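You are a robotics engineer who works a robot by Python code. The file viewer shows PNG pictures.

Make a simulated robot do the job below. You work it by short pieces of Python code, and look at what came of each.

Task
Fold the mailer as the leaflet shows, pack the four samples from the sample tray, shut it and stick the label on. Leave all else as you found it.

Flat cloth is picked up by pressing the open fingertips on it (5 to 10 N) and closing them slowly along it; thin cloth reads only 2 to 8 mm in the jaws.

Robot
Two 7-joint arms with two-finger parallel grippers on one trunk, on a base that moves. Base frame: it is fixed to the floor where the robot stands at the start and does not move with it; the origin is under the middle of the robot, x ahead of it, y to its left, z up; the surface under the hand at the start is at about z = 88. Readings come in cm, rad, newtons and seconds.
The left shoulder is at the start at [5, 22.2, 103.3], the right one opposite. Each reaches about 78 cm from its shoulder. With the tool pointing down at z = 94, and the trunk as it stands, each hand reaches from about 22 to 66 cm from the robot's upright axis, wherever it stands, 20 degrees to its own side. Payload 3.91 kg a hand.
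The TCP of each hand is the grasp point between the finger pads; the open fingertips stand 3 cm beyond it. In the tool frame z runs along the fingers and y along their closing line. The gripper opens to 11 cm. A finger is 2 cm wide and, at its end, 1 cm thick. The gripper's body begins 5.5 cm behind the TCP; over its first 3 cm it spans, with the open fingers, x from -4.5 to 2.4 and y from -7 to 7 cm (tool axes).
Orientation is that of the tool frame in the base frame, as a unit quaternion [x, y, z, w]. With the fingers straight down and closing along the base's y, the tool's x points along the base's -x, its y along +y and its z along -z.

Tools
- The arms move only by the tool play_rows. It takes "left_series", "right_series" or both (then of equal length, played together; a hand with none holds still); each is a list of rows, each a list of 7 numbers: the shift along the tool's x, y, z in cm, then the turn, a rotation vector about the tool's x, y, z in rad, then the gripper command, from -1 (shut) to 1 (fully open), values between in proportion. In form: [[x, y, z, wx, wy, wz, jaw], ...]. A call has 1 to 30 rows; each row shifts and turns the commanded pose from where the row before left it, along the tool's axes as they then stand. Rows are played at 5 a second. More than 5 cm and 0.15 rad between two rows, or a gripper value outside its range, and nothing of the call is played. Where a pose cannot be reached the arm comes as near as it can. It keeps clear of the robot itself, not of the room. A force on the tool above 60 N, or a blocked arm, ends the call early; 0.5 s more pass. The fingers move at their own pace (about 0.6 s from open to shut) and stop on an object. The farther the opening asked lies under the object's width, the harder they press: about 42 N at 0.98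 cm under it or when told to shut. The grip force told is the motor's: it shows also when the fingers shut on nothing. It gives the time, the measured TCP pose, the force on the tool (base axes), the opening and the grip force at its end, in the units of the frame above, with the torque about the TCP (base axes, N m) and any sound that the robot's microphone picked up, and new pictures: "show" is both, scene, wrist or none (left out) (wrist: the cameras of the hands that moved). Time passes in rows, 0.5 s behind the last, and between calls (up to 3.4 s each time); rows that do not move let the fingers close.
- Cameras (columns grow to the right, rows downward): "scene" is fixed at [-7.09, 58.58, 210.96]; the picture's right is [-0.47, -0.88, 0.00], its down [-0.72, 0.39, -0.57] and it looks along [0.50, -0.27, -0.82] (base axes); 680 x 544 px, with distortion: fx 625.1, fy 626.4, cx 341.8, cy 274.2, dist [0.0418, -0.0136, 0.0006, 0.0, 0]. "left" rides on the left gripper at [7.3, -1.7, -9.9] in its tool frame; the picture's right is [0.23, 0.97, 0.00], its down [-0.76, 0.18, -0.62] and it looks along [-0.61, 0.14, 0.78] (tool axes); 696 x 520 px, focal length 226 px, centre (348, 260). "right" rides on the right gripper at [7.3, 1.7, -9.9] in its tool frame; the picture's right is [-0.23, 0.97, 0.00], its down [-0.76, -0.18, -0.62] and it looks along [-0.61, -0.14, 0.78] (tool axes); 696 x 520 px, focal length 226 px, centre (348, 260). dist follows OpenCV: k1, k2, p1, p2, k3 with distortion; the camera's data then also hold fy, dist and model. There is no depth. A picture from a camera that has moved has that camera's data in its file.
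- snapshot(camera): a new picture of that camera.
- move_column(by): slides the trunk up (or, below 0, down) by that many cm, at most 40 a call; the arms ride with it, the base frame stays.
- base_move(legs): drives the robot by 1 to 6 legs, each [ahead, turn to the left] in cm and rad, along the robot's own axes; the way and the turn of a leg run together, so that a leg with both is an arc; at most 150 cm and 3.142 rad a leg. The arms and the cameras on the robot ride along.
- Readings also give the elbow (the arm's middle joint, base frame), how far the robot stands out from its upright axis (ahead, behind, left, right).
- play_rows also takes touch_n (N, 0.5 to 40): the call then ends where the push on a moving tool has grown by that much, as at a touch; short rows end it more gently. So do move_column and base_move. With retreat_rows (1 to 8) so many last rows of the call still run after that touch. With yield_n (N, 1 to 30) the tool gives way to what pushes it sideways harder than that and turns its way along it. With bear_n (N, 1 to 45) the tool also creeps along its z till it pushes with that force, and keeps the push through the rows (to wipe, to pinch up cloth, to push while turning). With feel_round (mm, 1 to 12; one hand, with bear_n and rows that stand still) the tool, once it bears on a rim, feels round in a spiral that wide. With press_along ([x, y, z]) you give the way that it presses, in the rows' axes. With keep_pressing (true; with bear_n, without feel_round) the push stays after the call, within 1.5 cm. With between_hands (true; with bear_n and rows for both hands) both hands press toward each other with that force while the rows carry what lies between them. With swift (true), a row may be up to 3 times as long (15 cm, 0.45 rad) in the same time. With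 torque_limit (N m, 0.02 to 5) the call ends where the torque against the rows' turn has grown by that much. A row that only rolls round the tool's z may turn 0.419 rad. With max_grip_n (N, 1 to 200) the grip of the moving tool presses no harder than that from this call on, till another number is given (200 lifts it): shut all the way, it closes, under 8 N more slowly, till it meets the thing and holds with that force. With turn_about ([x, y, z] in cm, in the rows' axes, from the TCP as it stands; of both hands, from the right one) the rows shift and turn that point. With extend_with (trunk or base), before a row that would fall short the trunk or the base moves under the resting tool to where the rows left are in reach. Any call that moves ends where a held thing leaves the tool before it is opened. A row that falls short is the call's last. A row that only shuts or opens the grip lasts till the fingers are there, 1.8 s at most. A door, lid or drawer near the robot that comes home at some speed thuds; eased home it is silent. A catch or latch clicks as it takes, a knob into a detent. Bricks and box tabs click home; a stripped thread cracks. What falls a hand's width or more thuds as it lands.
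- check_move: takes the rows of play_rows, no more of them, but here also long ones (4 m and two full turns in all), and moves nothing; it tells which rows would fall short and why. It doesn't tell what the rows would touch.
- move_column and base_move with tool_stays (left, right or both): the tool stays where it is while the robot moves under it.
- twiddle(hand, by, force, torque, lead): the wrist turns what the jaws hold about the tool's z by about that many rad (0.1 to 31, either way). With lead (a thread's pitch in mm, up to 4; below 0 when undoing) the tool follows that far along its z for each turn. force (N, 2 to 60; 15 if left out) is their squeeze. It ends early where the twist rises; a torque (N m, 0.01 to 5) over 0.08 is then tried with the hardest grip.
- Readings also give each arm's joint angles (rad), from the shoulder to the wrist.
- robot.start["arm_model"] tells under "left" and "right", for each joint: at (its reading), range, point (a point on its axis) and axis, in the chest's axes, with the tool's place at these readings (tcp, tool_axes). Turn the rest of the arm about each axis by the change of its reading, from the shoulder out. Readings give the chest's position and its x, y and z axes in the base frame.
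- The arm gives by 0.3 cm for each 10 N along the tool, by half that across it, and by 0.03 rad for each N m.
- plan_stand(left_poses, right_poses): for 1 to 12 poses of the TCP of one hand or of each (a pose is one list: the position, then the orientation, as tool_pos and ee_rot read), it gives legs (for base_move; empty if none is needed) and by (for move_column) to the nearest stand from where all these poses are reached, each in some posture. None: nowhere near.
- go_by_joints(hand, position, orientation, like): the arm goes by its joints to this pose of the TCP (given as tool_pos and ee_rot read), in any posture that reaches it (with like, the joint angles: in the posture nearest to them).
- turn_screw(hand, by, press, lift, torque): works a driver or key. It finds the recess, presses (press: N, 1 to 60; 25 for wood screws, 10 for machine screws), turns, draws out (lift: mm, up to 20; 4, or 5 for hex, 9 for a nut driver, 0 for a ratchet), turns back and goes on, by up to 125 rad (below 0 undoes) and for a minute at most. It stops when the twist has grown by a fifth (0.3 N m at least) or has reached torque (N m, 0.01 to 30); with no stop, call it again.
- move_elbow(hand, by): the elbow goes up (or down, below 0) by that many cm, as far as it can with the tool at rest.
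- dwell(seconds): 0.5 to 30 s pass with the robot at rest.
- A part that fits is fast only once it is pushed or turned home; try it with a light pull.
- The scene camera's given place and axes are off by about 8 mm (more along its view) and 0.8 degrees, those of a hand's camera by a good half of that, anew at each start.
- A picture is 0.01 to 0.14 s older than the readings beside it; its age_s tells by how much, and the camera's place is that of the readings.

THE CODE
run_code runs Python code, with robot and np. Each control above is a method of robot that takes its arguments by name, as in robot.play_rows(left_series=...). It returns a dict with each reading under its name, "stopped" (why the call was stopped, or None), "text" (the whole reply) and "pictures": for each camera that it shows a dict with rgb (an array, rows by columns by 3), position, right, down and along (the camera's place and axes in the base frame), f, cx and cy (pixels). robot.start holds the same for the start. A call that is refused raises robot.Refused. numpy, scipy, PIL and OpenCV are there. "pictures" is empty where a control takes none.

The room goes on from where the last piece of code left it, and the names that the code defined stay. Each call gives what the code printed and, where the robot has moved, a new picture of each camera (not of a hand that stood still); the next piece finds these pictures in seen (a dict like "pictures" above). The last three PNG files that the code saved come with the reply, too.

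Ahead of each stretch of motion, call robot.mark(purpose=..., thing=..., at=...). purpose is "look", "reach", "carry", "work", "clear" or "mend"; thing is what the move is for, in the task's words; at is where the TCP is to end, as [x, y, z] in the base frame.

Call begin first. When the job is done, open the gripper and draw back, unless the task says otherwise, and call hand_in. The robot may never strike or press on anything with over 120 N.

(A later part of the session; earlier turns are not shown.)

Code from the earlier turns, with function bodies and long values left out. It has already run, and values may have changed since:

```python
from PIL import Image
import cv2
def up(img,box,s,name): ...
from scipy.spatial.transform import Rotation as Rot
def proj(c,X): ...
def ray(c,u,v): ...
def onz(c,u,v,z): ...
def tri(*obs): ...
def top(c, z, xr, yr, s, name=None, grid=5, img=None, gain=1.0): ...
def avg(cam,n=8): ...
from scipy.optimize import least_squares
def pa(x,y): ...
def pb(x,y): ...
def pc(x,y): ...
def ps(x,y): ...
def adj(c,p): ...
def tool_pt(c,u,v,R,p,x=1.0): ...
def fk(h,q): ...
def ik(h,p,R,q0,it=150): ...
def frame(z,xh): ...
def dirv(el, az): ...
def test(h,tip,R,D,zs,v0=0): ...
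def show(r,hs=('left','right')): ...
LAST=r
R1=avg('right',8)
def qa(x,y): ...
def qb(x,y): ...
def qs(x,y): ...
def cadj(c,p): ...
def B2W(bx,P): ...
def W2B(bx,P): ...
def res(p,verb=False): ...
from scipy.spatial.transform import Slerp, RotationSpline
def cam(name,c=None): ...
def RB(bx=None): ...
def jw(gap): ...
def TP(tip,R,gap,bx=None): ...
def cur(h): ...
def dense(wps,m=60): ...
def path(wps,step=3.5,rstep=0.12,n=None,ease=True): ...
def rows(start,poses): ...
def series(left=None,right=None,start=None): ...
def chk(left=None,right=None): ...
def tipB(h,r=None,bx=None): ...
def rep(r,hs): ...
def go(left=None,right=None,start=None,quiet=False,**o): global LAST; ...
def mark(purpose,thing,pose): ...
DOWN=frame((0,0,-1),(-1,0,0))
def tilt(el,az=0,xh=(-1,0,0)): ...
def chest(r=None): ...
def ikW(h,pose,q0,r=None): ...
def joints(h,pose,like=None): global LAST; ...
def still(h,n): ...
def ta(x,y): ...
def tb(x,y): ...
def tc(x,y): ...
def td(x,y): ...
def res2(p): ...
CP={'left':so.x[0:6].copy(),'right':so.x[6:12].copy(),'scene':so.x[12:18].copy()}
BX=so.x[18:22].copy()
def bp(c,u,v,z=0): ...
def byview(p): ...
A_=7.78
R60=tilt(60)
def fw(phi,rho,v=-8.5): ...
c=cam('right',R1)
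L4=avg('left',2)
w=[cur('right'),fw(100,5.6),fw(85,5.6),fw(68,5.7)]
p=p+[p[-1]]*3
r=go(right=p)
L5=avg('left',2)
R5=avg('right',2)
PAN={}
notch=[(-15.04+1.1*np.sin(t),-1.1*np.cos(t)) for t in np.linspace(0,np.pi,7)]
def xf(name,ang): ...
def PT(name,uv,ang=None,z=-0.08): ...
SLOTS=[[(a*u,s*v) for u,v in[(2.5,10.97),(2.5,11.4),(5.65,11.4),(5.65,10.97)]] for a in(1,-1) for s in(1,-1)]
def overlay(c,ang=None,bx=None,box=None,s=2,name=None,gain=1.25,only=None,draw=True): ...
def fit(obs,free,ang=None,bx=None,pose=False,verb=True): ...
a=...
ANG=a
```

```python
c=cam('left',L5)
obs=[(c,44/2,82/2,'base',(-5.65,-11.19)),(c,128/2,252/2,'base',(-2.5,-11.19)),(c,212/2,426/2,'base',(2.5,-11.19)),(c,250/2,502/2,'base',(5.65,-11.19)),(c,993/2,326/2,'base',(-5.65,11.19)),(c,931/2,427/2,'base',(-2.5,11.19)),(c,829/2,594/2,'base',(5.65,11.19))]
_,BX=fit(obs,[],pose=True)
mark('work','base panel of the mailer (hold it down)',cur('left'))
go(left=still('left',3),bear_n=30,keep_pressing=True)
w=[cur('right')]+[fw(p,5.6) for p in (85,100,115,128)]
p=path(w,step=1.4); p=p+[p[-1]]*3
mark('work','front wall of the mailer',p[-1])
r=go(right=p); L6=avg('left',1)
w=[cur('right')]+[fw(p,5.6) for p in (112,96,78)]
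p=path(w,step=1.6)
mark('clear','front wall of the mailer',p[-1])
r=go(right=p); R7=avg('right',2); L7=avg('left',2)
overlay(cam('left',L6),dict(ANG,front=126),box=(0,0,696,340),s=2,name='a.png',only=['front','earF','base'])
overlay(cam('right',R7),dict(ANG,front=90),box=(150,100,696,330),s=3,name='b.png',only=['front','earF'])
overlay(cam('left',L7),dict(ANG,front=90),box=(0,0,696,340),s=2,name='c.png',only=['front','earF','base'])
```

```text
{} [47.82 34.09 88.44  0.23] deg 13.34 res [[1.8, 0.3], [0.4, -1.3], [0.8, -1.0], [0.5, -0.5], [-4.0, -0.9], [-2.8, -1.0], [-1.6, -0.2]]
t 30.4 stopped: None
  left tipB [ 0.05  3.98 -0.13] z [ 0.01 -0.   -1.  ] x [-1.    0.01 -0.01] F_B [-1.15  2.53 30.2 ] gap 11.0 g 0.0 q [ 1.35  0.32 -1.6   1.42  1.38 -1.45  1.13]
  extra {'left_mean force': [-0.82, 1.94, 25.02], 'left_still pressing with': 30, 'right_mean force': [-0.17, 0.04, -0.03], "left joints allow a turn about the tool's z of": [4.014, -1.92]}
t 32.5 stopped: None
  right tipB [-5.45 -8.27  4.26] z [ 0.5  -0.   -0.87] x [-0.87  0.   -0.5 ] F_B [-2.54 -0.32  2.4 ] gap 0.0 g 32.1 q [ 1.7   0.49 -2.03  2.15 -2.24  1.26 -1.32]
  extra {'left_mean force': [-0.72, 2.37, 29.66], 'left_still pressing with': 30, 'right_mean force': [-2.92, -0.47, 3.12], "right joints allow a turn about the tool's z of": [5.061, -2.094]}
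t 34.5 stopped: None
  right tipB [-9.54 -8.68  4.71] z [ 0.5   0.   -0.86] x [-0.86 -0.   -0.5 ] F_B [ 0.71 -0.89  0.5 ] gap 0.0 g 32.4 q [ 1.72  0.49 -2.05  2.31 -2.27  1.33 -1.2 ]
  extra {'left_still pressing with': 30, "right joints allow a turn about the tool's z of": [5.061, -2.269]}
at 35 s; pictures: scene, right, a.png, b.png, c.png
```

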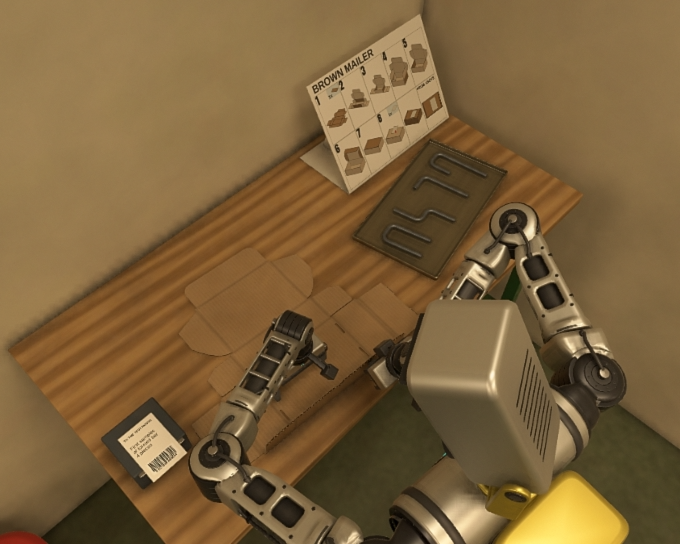

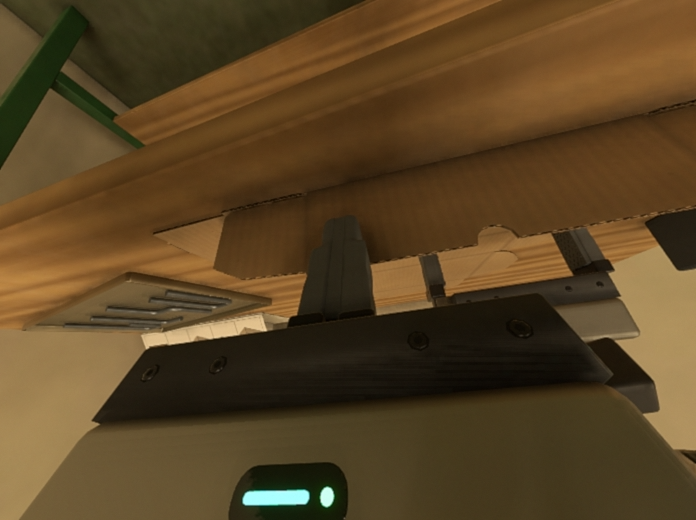

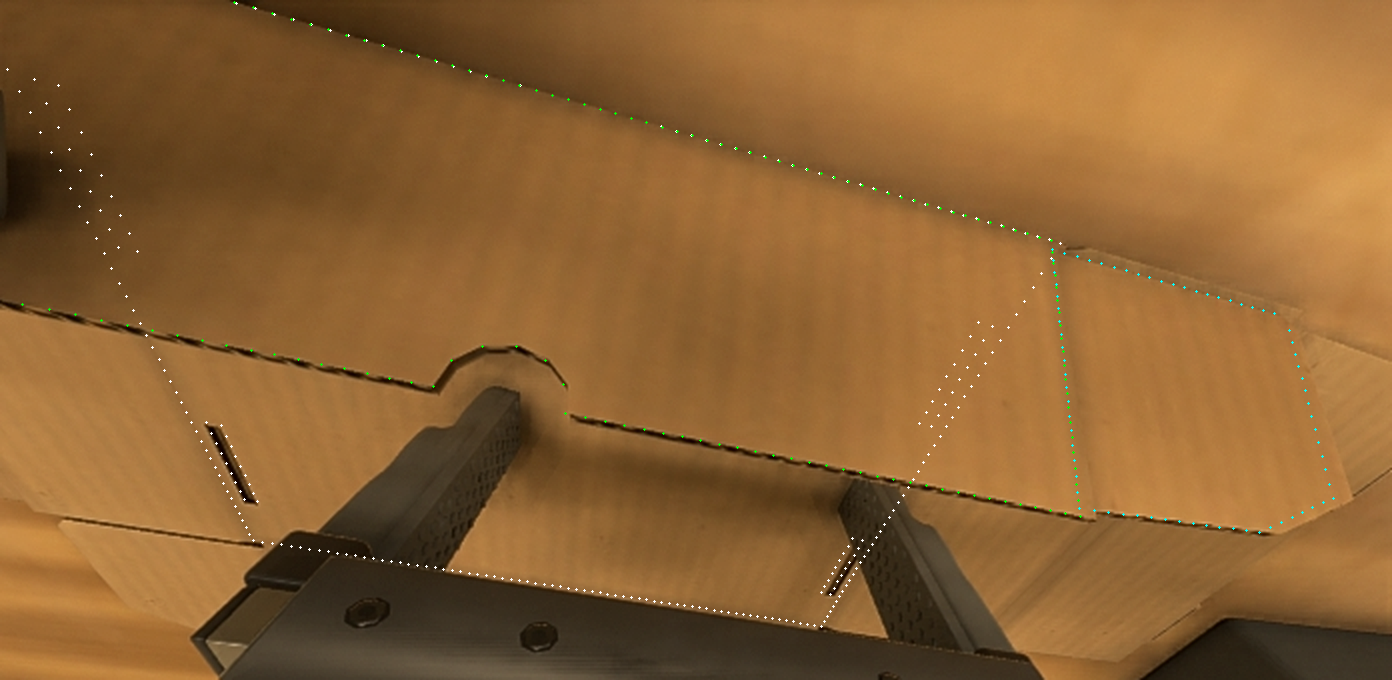

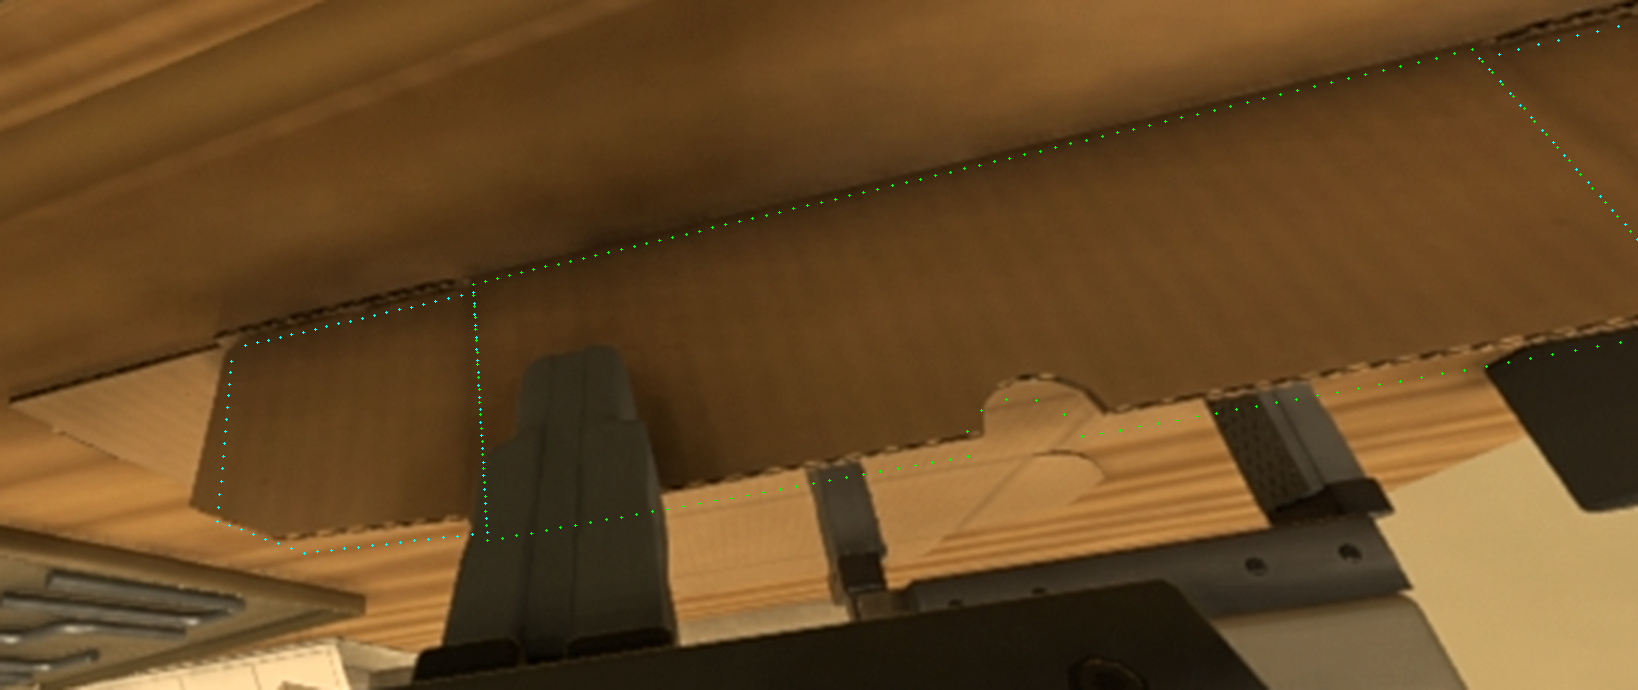

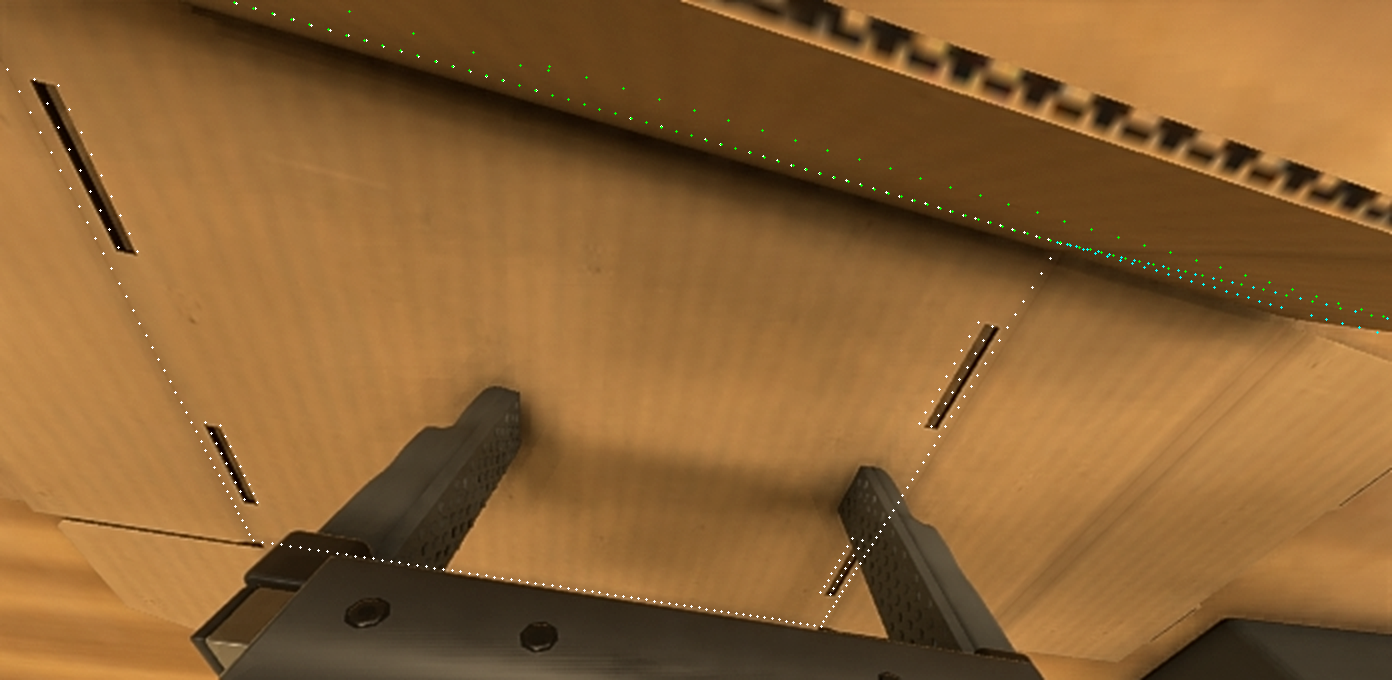

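```python
def edge_angle(c,u,v,name,p0,p1,key,rng,ang=None,z=-0.08):
    "crease angle at which the pixel lies on the panel's edge p0-p1"
    best=[]
    d=RB().T@ray(c,u,v); o=W2B(BX,c['position'])
    for a in np.arange(*rng,0.25):
        P=PT(name,[p0,p1],dict(ang or ANG,**{key:a}),z); e=P[1]-P[0]; n=np.cross(d,e); n/=np.linalg.norm(n)
        best.append((abs((P[0]-o)@n),a))
    return min(best)[1]
c=cam('left',L7)
print([edge_angle(c,u,v,'front',(-15.04,-11),(-15.04,11),'front',(60,110),z=0) for u,v in((683/2,0),(1392/2,232/2))])
c=cam('right',R7)
fit([(c,150+984/3,100+434/3,'front',(-15.04,-1.1)),(c,150+1105/3,100+412/3,'front',(-15.04,1.1)),(c,150+190/3,100+505/3,'earFR',(-13.27,-18.75))],['front'],dict(ANG,front=85));
ANG['front']=85
print(W2B(BX,LAST['chest position']))
for D,zs in((38,112),(38,116),(37,118),(36,120)):
    for el in(70,60,50):
        test('right',(32.5,-11.3,0),frame(dirv(el,0),(-1,0,0)),D,zs+0.6)
```

```text
[np.float64(84.0), np.float64(83.75)]
{'front': np.float64(81.7)} [47.82 34.09 88.44  0.23] deg 13.34 res [[-0.3, -0.4], [0.5, -0.4], [1.6, 1.5]]
[-47.73   0.71  31.81]
right (32.5, -11.3, 0) D 38 zs 112.6 err 0.2 0.01 margin 0.03 [ 1.52 -0.15 -1.56  0.07 -1.67  1.17 -2.9 ] elbow [ 34.44 -17.64  -1.52] wrist [ 62.58 -11.39  -2.98]
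right (32.5, -11.3, 0) D 38 zs 112.6 err 0.0 0.00 margin 0.56 [ 1.54  0.18 -1.71  0.77 -1.82  1.02 -2.44] elbow [ 34.62 -25.55  -1.16] wrist [ 59.49 -11.31  -4.55]
right (32.5, -11.3, 0) D 38 zs 112.6 err 0.0 0.00 margin 0.69 [ 1.56  0.28 -1.81  1.03 -2.04  0.89 -2.14] elbow [ 34.11 -28.71  -0.83] wrist [ 56.35 -11.31  -6.75]
right (32.5, -11.3, 0) D 38 zs 116.6 err 1.2 0.00 margin 0.03 [ 1.45 -0.15 -1.59  0.07 -1.66  1.11 -2.9 ] elbow [ 34.53 -19.97  -3.56] wrist [ 61.89 -11.53  -7.23]
right (32.5, -11.3, 0) D 38 zs 116.6 err 0.0 0.00 margin 0.55 [ 1.47  0.15 -1.73  0.72 -1.84  0.96 -2.44] elbow [ 34.54 -24.82  -3.3 ] wrist [ 59.49 -11.31  -8.55]
right (32.5, -11.3, 0) D 38 zs 116.6 err 0.0 0.00 margin 0.66 [ 1.49  0.26 -1.83  0.98 -2.09  0.83 -2.11] elbow [ 34.12 -27.98  -2.96] wrist [ 56.36 -11.31 -10.75]
right (32.5, -11.3, 0) D 37 zs 118.6 err 0.0 0.00 margin 0.20 [ 1.42 -0.07 -1.59  0.23 -1.71  1.09 -2.79] elbow [ 34.19 -18.09  -4.55] wrist [ 61.9  -11.32  -8.93]
right (32.5, -11.3, 0) D 37 zs 118.6 err 0.0 0.00 margin 0.58 [ 1.45  0.18 -1.75  0.79 -1.88  0.93 -2.37] elbow [ 34.34 -25.72  -4.07] wrist [ 58.49 -11.31 -10.55]
right (32.5, -11.3, 0) D 37 zs 118.6 err 0.0 0.00 margin 0.68 [ 1.46  0.27 -1.85  1.02 -2.15  0.81 -2.05] elbow [ 33.92 -28.46  -3.84] wrist [ 55.36 -11.31 -12.75]
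right (32.5, -11.3, 0) D 36 zs 120.6 err 0.0 0.00 margin 0.33 [ 1.39  0.02 -1.64  0.43 -1.74  1.06 -2.67] elbow [ 34.31 -20.92  -5.41] wrist [ 60.96 -11.31 -10.93]
right (32.5, -11.3, 0) D 36 zs 120.6 err 0.0 0.00 margin 0.61 [ 1.42  0.21 -1.77  0.84 -1.92  0.91 -2.31] elbow [ 34.13 -26.42  -4.88] wrist [ 57.49 -11.31 -12.55]
right (32.5, -11.3, 0) D 36 zs 120.6 err 0.0 0.00 margin 0.65 [ 1.43  0.29 -1.86  1.05 -2.21  0.8  -1.98] elbow [ 33.7  -28.82  -4.78] wrist [ 54.36 -11.31 -14.75]
at 35 s; pictures: none, as the robot has not moved
```

```python
def TC(tcp,R,gap,bx=None):
    bx=BX if bx is None else bx; return (B2W(bx,np.array(tcp,float)),RB(bx)@R,jw(gap))
def ikseq(h,poses,q0=None,every=1):
    q=np.array(LAST[h+'_joint angles'] if q0 is None else q0); c,A=chest()
    for i,p in enumerate(poses):
        q,ep,er,mg,pts=ikW(h,p,q)
        if i%every==0 or i==len(poses)-1: print(i,q,'err %.1f %.2f mg %.2f'%(ep,er,mg),'elbowB',W2B(BX,c+A@pts[3]).round(),'wristB',W2B(BX,c+A@pts[5]).round(),'d %.1f'%np.linalg.norm(pts[5]-pts[1]))
    return q
def Rv(a): return Rot.from_rotvec([0,-np.radians(a),0]).as_matrix()  # turns +u up toward +z
for xs in(1,-1):
    Rw_=frame(dirv(6,80),(xs,0,0))
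    print('x',xs)
    ikseq('right',[cur('right'),TC((-5,-18,16),frame(dirv(40,40),(-1,0,0) if xs<0 else (0,1,-1)),6),TC((10,-26,18),Rw_,11),TC((10.5,-13.5,8),Rw_,0),TC((8,-13.5,12),Rv(45)@Rw_,0),TC((2,-13.5,14),Rv(95)@Rw_,0)])
print('left')
Rp=frame(dirv(84,0),(0,1,0))
ikseq('left',[cur('left'),TP((-7.9,0,1.3),Rp,0),TP((-20,0,11),frame(dirv(75,0),(0,1,0)),0),TP((-8,0,2),Rp,0)])
```

```text
x 1
0 [ 1.6   0.54 -1.93  2.31 -2.31  1.43 -1.28] err 0.0 0.00 mg 0.21 elbowB [-17. -36.  32.] wristB [-21.  -9.  24.] d 27.4
1 [ 1.12  1.27 -1.22  2.28 -2.01  0.76 -1.62] err 0.0 0.00 mg 0.23 elbowB [-34. -50.  28.] wristB [-16. -27.  28.] d 28.1
2 [ 1.45  0.69 -1.9   0.64 -2.86 -1.49 -3.  ] err 1.7 0.48 mg 0.00 elbowB [-20. -40.  28.] wristB [  7. -45.  20.] d 56.8
3 [ 1.24  0.47 -1.8   0.65 -2.86 -1.27 -3.  ] err 2.1 0.65 mg 0.00 elbowB [-18. -34.  22.] wristB [  8. -32.  10.] d 56.8
4 [ 1.16  0.49 -1.49  0.64 -2.86 -1.47 -3.  ] err 6.2 1.39 mg 0.00 elbowB [-19. -35.  21.] wristB [  8. -33.  11.] d 56.8
5 [ 1.21  0.45 -1.39  0.54 -2.86 -1.91 -3.  ] err 11.3 2.10 mg 0.00 elbowB [-18. -34.  22.] wristB [ 10. -34.  14.] d 57.5
x -1
0 [ 1.6   0.54 -1.93  2.31 -2.31  1.43 -1.28] err 0.0 0.00 mg 0.21 elbowB [-17. -36.  32.] wristB [-21.  -9.  24.] d 27.4
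1 [ 1.16  1.27 -1.26  2.28 -2.01  0.75 -1.84] err 0.0 0.00 mg 0.23 elbowB [-34. -50.  28.] wristB [-16. -27.  28.] d 28.1
2 [ 0.97  0.48 -0.19  0.7  -1.24  1.69 -3.  ] err 0.0 0.06 mg 0.00 elbowB [-21. -36.  19.] wristB [  7. -45.  20.] d 56.4
3 [ 0.8   0.22 -0.15  0.73 -1.41  1.49 -3.  ] err 0.0 0.19 mg 0.00 elbowB [-21. -29.  13.] wristB [  7. -32.  10.] d 56.1
4 [ 0.65  0.13  0.12  1.02 -1.5   1.57 -3.  ] err 0.0 0.81 mg 0.00 elbowB [-24. -26.  10.] wristB [  4. -32.  11.] d 53.0
5 [ 0.53 -0.    0.32  1.26 -1.5   1.78 -3.  ] err 0.0 1.56 mg 0.00 elbowB [-27. -23.   7.] wristB [  0. -32.  11.] d 49.7
left
0 [ 1.37  0.31 -1.61  1.42  1.39 -1.44  1.14] err 0.0 0.00 mg 0.57 elbowB [-14.  29.  26.] wristB [-0.  4. 22.] d 47.0
1 [ 1.44  0.28 -1.72  1.77  1.31 -1.41 -0.01] err 0.0 0.00 mg 0.59 elbowB [-13.  28.  28.] wristB [-10.  -0.  23.] d 40.1
2 [ 1.89  0.16 -1.77  2.28  1.5  -1.39  0.58] err 0.0 0.00 mg 0.23 elbowB [-14.  25.  41.] wristB [-26.   0.  32.] d 28.0
3 [ 1.47  0.29 -1.72  1.79  1.33 -1.41 -0.01] err 0.0 0.00 mg 0.59 elbowB [-13.  28.  29.] wristB [-10.  -0.  24.] d 39.9
at 35 s; pictures: none, as the robot has not moved
```

```python
def fkW(h,q,gap=0):
    c,A=chest(); p,R,_,_=fk(h,q); return (c+A@p,A@R,jw(gap))
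def Bp(pose): return W2B(BX,pose[0]+3*pose[1][:,2]),RB().T@pose[1]
RW=frame(dirv(6,80),(1,0,0))
qe=ikseq('right',[TC((8,-27,17),RW,11)],[1.0,0.5,-0.5,0.8,-1.3,1.6,0.0])
ikseq('right',[TC((10.5,-13.5,8),RW,0),TC((8,-13.5,12),Rv(45)@RW,0),TC((2,-13.5,14),Rv(95)@RW,0)],qe)
q0=np.array(LAST['right_joint angles'])
for t in np.linspace(0,1,7):
    t_,R_=Bp(fkW('right',q0+(qe-q0)*t)); print(t_,R_[:,2],R_[:,0])
Rw=[cur('right'),TP((-11,-12,10),tilt(56,8),2),TP((-3,-21,15),Slerp([0,1],Rot.from_matrix([R60,RW]))(0.55).as_matrix(),7),TC((8,-27,17),RW,11)]
RPL=frame(dirv(84,0),(0,1,0))
Lw=[cur('left'),TP((0,4,2),DOWN,10),TP((-2,2.5,8.5),Slerp([0,1],Rot.from_matrix([DOWN,RPL]))(0.55).as_matrix(),4),TP((-8.7,0,9.3),RPL,3)]
pr_=path(Rw,n=26,rstep=0.14); pl_=path(Lw,n=20)
print(np.abs(np.array(series(None,pr_)['right_series'])[:,3:6]).max(), np.linalg.norm(np.array(series(None,pr_)['right_series'])[:,3:6],axis=1).max())
ikseq('right',pr_,every=4)
chk(pl_,pr_)
```

```text
0 [ 1.07  0.77 -0.97  0.82 -0.51  1.46 -0.08] err 0.0 0.00 mg 0.55 elbowB [-24. -42.  22.] wristB [  5. -46.  19.] d 55.3
0 [ 0.99  0.48 -1.08  0.73 -0.51  1.23 -0.24] err 0.0 0.00 mg 0.69 elbowB [-20. -35.  18.] wristB [  7. -32.  10.] d 56.1
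1 [ 0.86  0.59 -0.93  1.02 -0.46  1.13 -0.97] err 0.0 0.00 mg 0.87 elbowB [-24. -38.  16.] wristB [  4. -32.  11.] d 53.0
2 [ 0.62  0.6  -0.62  1.26 -0.58  1.23 -1.74] err 0.0 0.00 mg 0.77 elbowB [-28. -38.  12.] wristB [  0. -32.  11.] d 49.7
[-9.57 -8.59  4.82] [ 0.5   0.   -0.87] [-0.87 -0.   -0.5 ]
[-6.68 -9.79  3.89] [ 0.3  -0.06 -0.95] [-0.8   0.52 -0.28]
[ -4.97 -10.35   3.9 ] [ 0.05  0.05 -1.  ] [-0.45  0.89  0.02]
[ -3.13 -10.58   5.37] [-0.16  0.3  -0.94] [0.09 0.95 0.28]
[ -0.1  -11.77   8.44] [-0.22  0.62 -0.76] [0.61 0.69 0.39]
[  4.21 -15.78  12.57] [-0.1   0.88 -0.46] [0.93 0.25 0.28]
[  8.51 -24.06  16.68] [ 0.17  0.98 -0.1 ] [ 0.98 -0.17  0.02]
0.09619187494884518 0.11958337908288329
0 [ 1.61  0.58 -1.91  2.35 -2.31  1.43 -1.28] err 0.0 0.00 mg 0.17 elbowB [-18. -37.  32.] wristB [-21. -10.  25.] d 26.4
4 [ 1.49  0.97 -1.72  2.51 -2.53  1.44 -1.62] err 3.7 0.10 mg 0.00 elbowB [-26. -46.  30.] wristB [-23. -17.  27.] d 21.9
8 [ 0.72  1.31 -1.08  2.51 -2.85  1.05 -2.27] err 5.3 0.13 mg 0.00 elbowB [-37. -50.  26.] wristB [-23. -25.  24.] d 21.9
12 [-0.13  1.35 -0.24  2.43 -2.85  0.44 -2.82] err 0.0 0.00 mg 0.01 elbowB [-43. -51.  25.] wristB [-23. -30.  22.] d 24.2
16 [ 0.49  1.43 -0.88  2.1  -2.86 -0.15 -3.  ] err 0.1 0.10 mg 0.00 elbowB [-41. -51.  28.] wristB [-17. -36.  19.] d 32.7
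20 [ 1.24  1.25 -1.61  1.61 -2.86 -0.74 -3.  ] err 1.9 0.34 mg 0.00 elbowB [-33. -50.  28.] wristB [ -7. -42.  18.] d 43.5
24 [ 1.42  0.84 -1.83  0.86 -2.86 -1.4  -3.  ] err 2.8 0.51 mg 0.00 elbowB [-23. -43.  28.] wristB [  4. -46.  19.] d 54.9
25 [ 1.43  0.78 -1.86  0.75 -2.86 -1.48 -3.  ] err 2.5 0.52 mg 0.00 elbowB [-22. -42.  28.] wristB [  5. -46.  19.] d 55.9
26 rows: right hand would fall short: row 4, 5, 6, 7, 8, 9, 10, 11, 12, 13, 14, 15, 16, 17, 18, 19, 20, 21, 22, 23, 24, 25, 26 (row 4: joint 4 at its end (1 is at the shoulder); short by 1.3 cm and 0.122 rad; another posture of the arm reaches the last pose; with extend_with the robot looks for a place from which the rows are in reach)
at 35 s; pictures: scene
```

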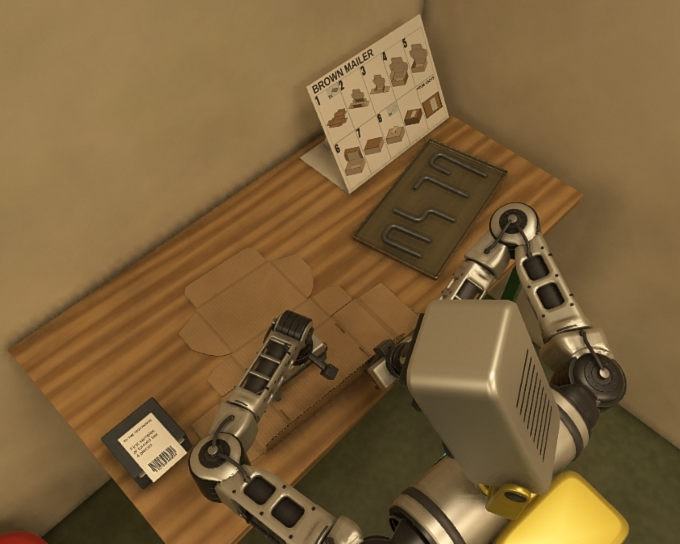

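```python
tips_=[(-10,-11.5,9.5),(-6.5,-14.5,12),(-3,-17.5,13.5),(1,-20,15),(5,-22.3,16)]
Rw=[cur('right')]+[TP(t_,Bp(fkW('right',q0+(qe-q0)*(i+1)/6))[1],2*(i+1)) for i,t_ in enumerate(tips_)]+[TC((8,-27,17),RW,11)]
pr_=path(Rw,n=25,rstep=0.14)
pl_=[cur('left')]*5+path(Lw,n=20)
print(np.linalg.norm(np.array(series(None,pr_)['right_series'])[:,3:6],axis=1).max())
ikseq('right',pr_,every=4)
chk(pl_,pr_);
```

```text
0.1571828892032404
0 [ 1.62  0.55 -1.92  2.31 -2.26  1.43 -1.24] err 0.0 0.00 mg 0.21 elbowB [-17. -36.  33.] wristB [-20.  -9.  25.] d 27.4
4 [ 1.75  0.65 -1.79  2.22 -1.79  1.44 -0.96] err 0.0 0.00 mg 0.30 elbowB [-19. -39.  36.] wristB [-16. -11.  31.] d 29.7
8 [ 1.73  0.75 -1.7   1.89 -1.44  1.45 -0.87] err 0.0 0.00 mg 0.56 elbowB [-21. -41.  35.] wristB [ -6. -16.  34.] d 37.6
12 [ 1.66  0.8  -1.63  1.53 -1.12  1.5  -0.75] err 0.0 0.00 mg 0.51 elbowB [-22. -42.  34.] wristB [  1. -25.  34.] d 45.0
16 [ 1.55  0.79 -1.56  1.14 -0.82  1.56 -0.6 ] err 0.0 0.00 mg 0.45 elbowB [-22. -42.  31.] wristB [  6. -35.  31.] d 51.4
20 [ 1.37  0.77 -1.41  0.84 -0.54  1.57 -0.37] err 0.0 0.00 mg 0.43 elbowB [-22. -42.  28.] wristB [  7. -43.  25.] d 55.1
24 [ 1.15  0.8  -1.19  0.82 -0.34  1.43 -0.15] err 0.0 0.00 mg 0.58 elbowB [-24. -42.  24.] wristB [  5. -46.  19.] d 55.3
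25 rows: every row is in reach
at 35 s; pictures: scene
```

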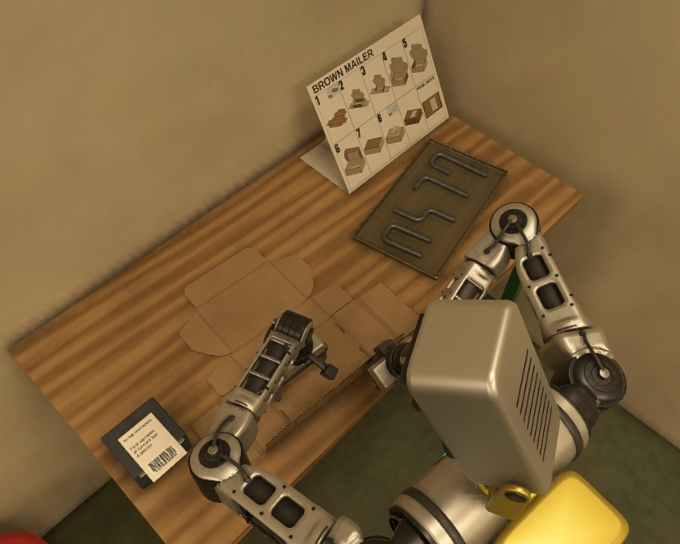

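```python
pr_=path(Rw,n=28,rstep=0.14)
Lw[2]=TP((-2,2.5,9.0),Bp(Lw[2])[1],4); Lw[3]=TP((-8.75,0,9.6),RPL,3)
pl_=[cur('left')]*8+path(Lw,n=20)
mark('reach','front wall and right lid wing of the mailer',pl_[-1])
r=go(pl_,pr_)
overlay(cam('left'),s=2,name='a.png'); overlay(cam('right'),s=2,name='b.png');
```

```text
t 41.2 stopped: None
  left tipB [-8.71 -0.05  8.03] z [ 0.09  0.   -1.  ] x [0.01 1.   0.  ] F_B [-0.49  0.53  0.7 ] gap 3.07 g 0.0 q [ 1.54  0.3  -1.59  1.85  1.45 -1.55  0.  ]
  right tipB [  8.42 -24.08  16.64] z [ 0.17  0.98 -0.11] x [ 0.99 -0.17  0.02] F_B [ 1.06 -1.18  0.8 ] gap 10.87 g 0.0 q [ 1.29  0.84 -1.49  0.86 -0.13  1.39 -0.23]
  extra {"left joints allow a turn about the tool's z of": [2.967, -3.142], "right joints allow a turn about the tool's z of": [3.491, -2.967]}
at 41 s; pictures: scene, right, left, a.png, b.png
```

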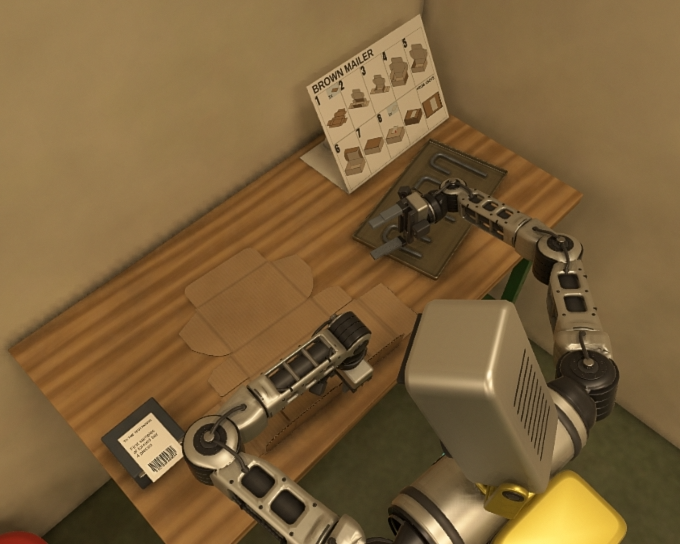

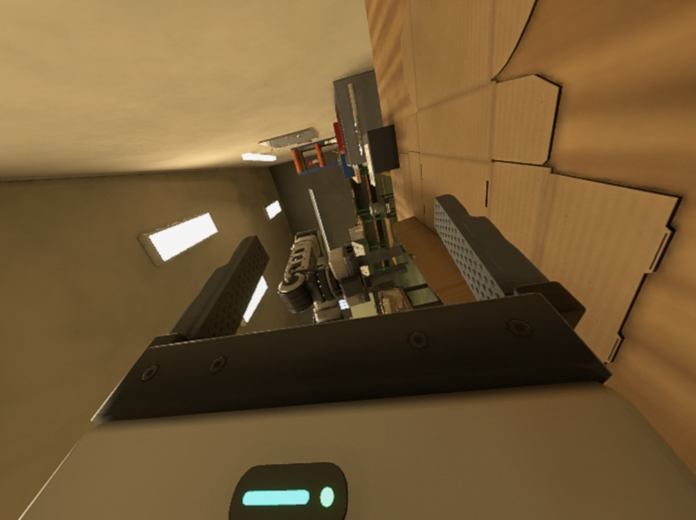

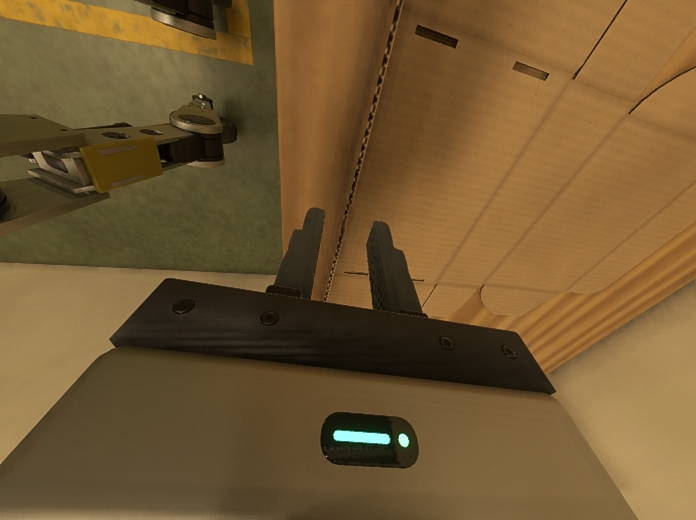

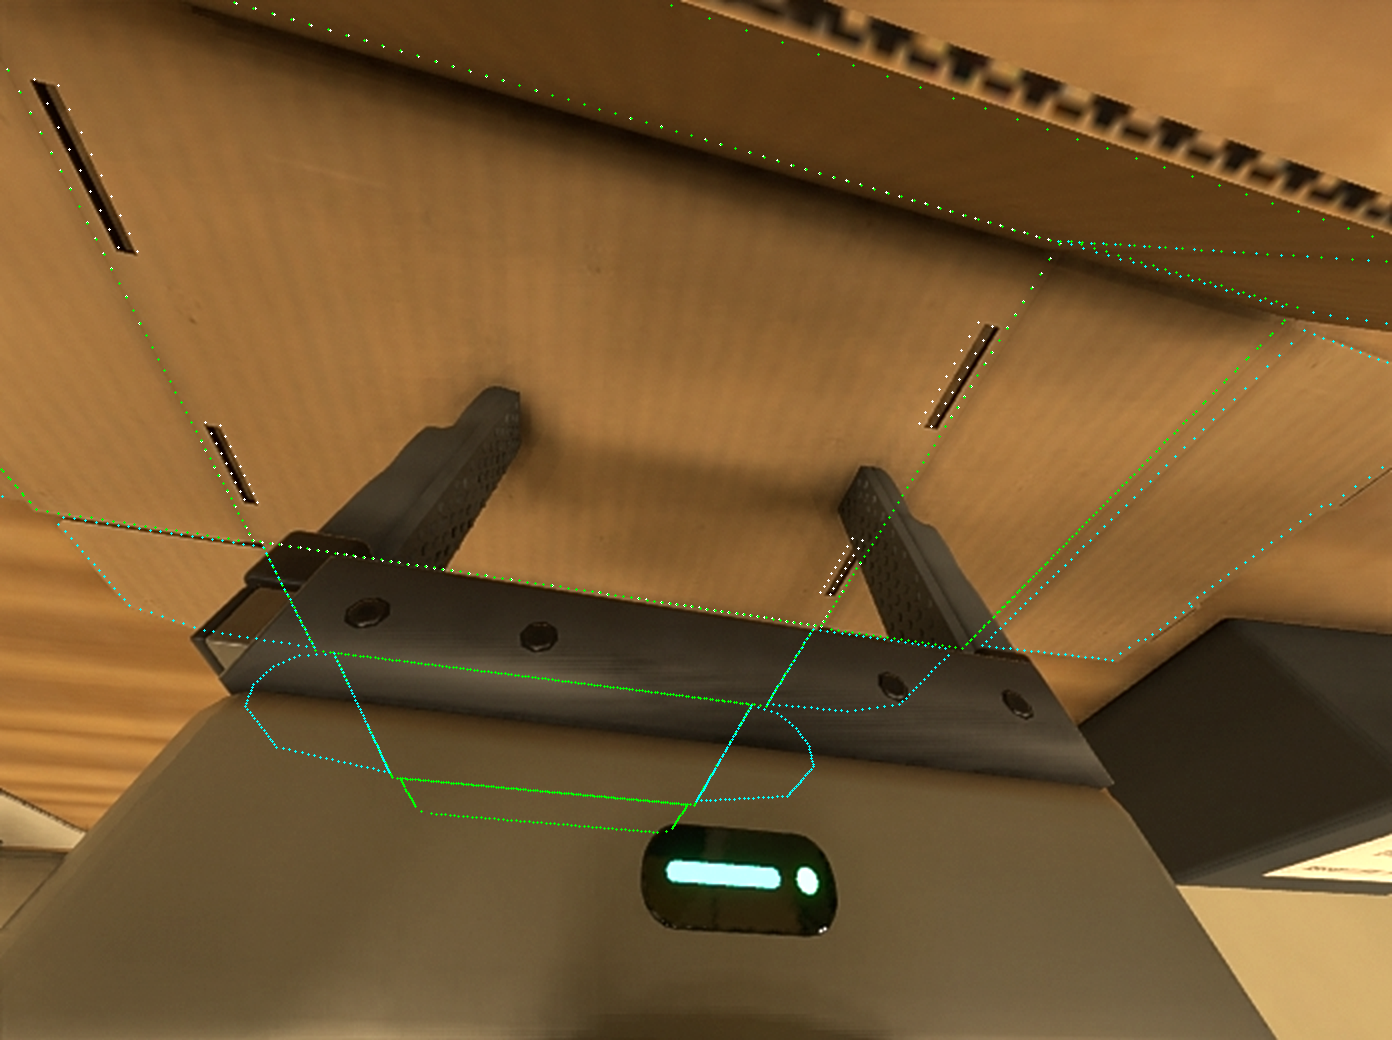

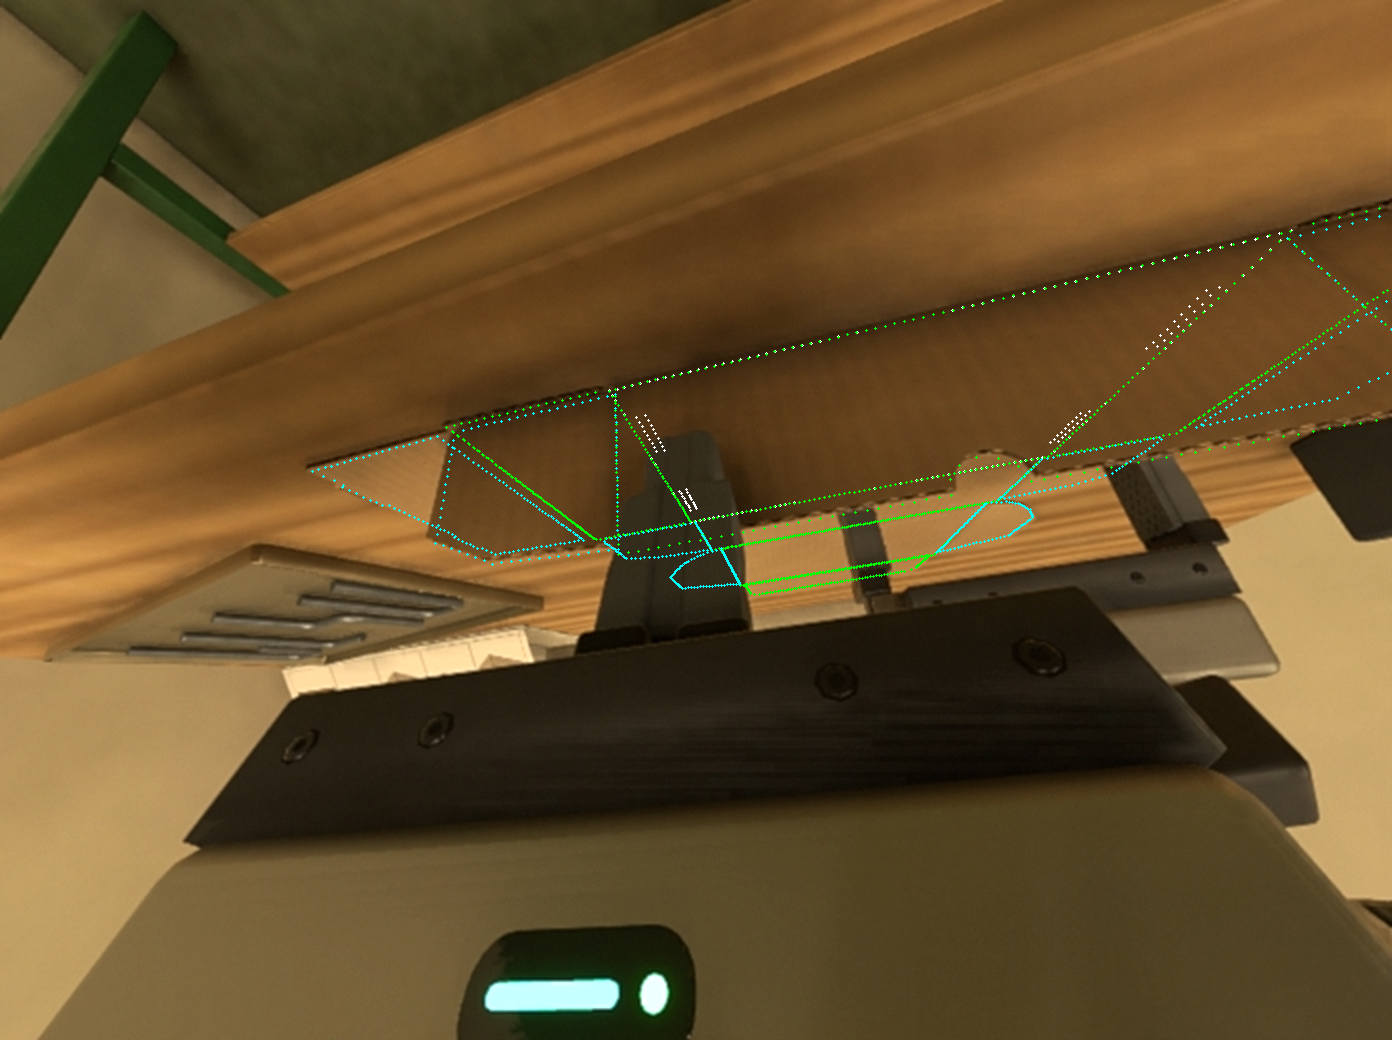

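```python
def cam(name,c=None): return cadj(avg(name,2) if c is None else c,CP[name])
def hold_front(el,du=0,dz=0,gap=0,dv=0,xs=1,s=1.6):
    R=frame(dirv(el,0),(0,xs,0)); return TP(np.array([-A_+du,dv,dz-0.08])-s*R[:,2],R,gap)
p=path([cur('left'),hold_front(84,gap=2.4)],step=2.2); p+=[hold_front(84,gap=0)]*2
mark('reach','front wall of the mailer',p[-1])
r=go(left=p)
Lw=[cur('left'),hold_front(84,-0.8,2.5),hold_front(82,-6,8),hold_front(80,-12,11)]
p=path(Lw,step=1.8); p+=[p[-1]]*4
mark('carry','mailer blank (lift it by the front wall)',p[-1]); 
rc=chk(p)
if 'every row' in rc['text']: r=go(left=p)
cR=cam('right');cL=cam('left');cS=cam('scene')
```

```text
t 43.2 stopped: None
  left tipB [-8.14  0.15  1.67] z [ 0.11  0.   -0.99] x [-0.  1.  0.] F_B [ 0.59 -0.55  1.2 ] gap 0.26 g 42.5 q [ 1.43  0.3  -1.68  1.8   1.3  -1.46 -0.  ]
  extra {'left_mean force': [0.52, 0.23, 0.38], 'right_mean force': [-0.02, 0.0, -0.05], "left joints allow a turn about the tool's z of": [2.967, -3.316]}
15 rows: every row is in reach
t 46.3 stopped: None
  left tipB [-20.14   0.11  12.26] z [ 0.18 -0.   -0.98] x [-0.  1. -0.] F_B [-0.09 -0.39  0.2 ] gap 0.26 g 42.3 q [ 1.61  0.23 -1.51  2.25  1.49 -1.68  0.47]
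  extra {'left_mean force': [-0.02, 0.03, -0.68], 'right_mean force': [0.08, -0.02, -0.12], "left joints allow a turn about the tool's z of": [3.491, -2.443]}
at 46 s; pictures: scene, left
```

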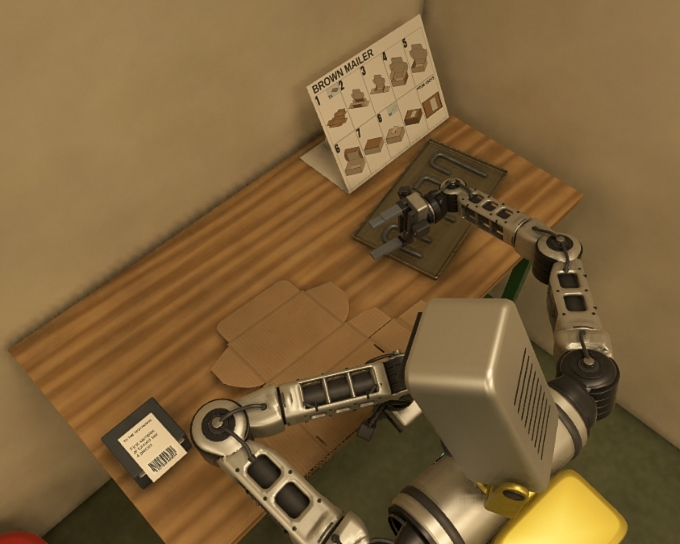

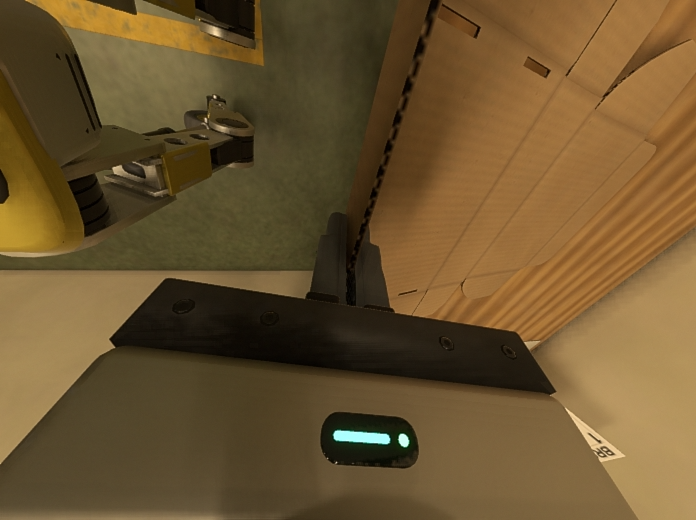

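```python
im=np.rot90(cR['rgb'],-1); Image.fromarray(im).resize((1040,1392),Image.LANCZOS).save('a.png')
up(cR['rgb'],(330,0,696,400),3,'b.png')
up(cS['rgb'],(190,260,440,420),5,'c.png')
```

```text
at 46 s; pictures: a.png, b.png, c.png
```

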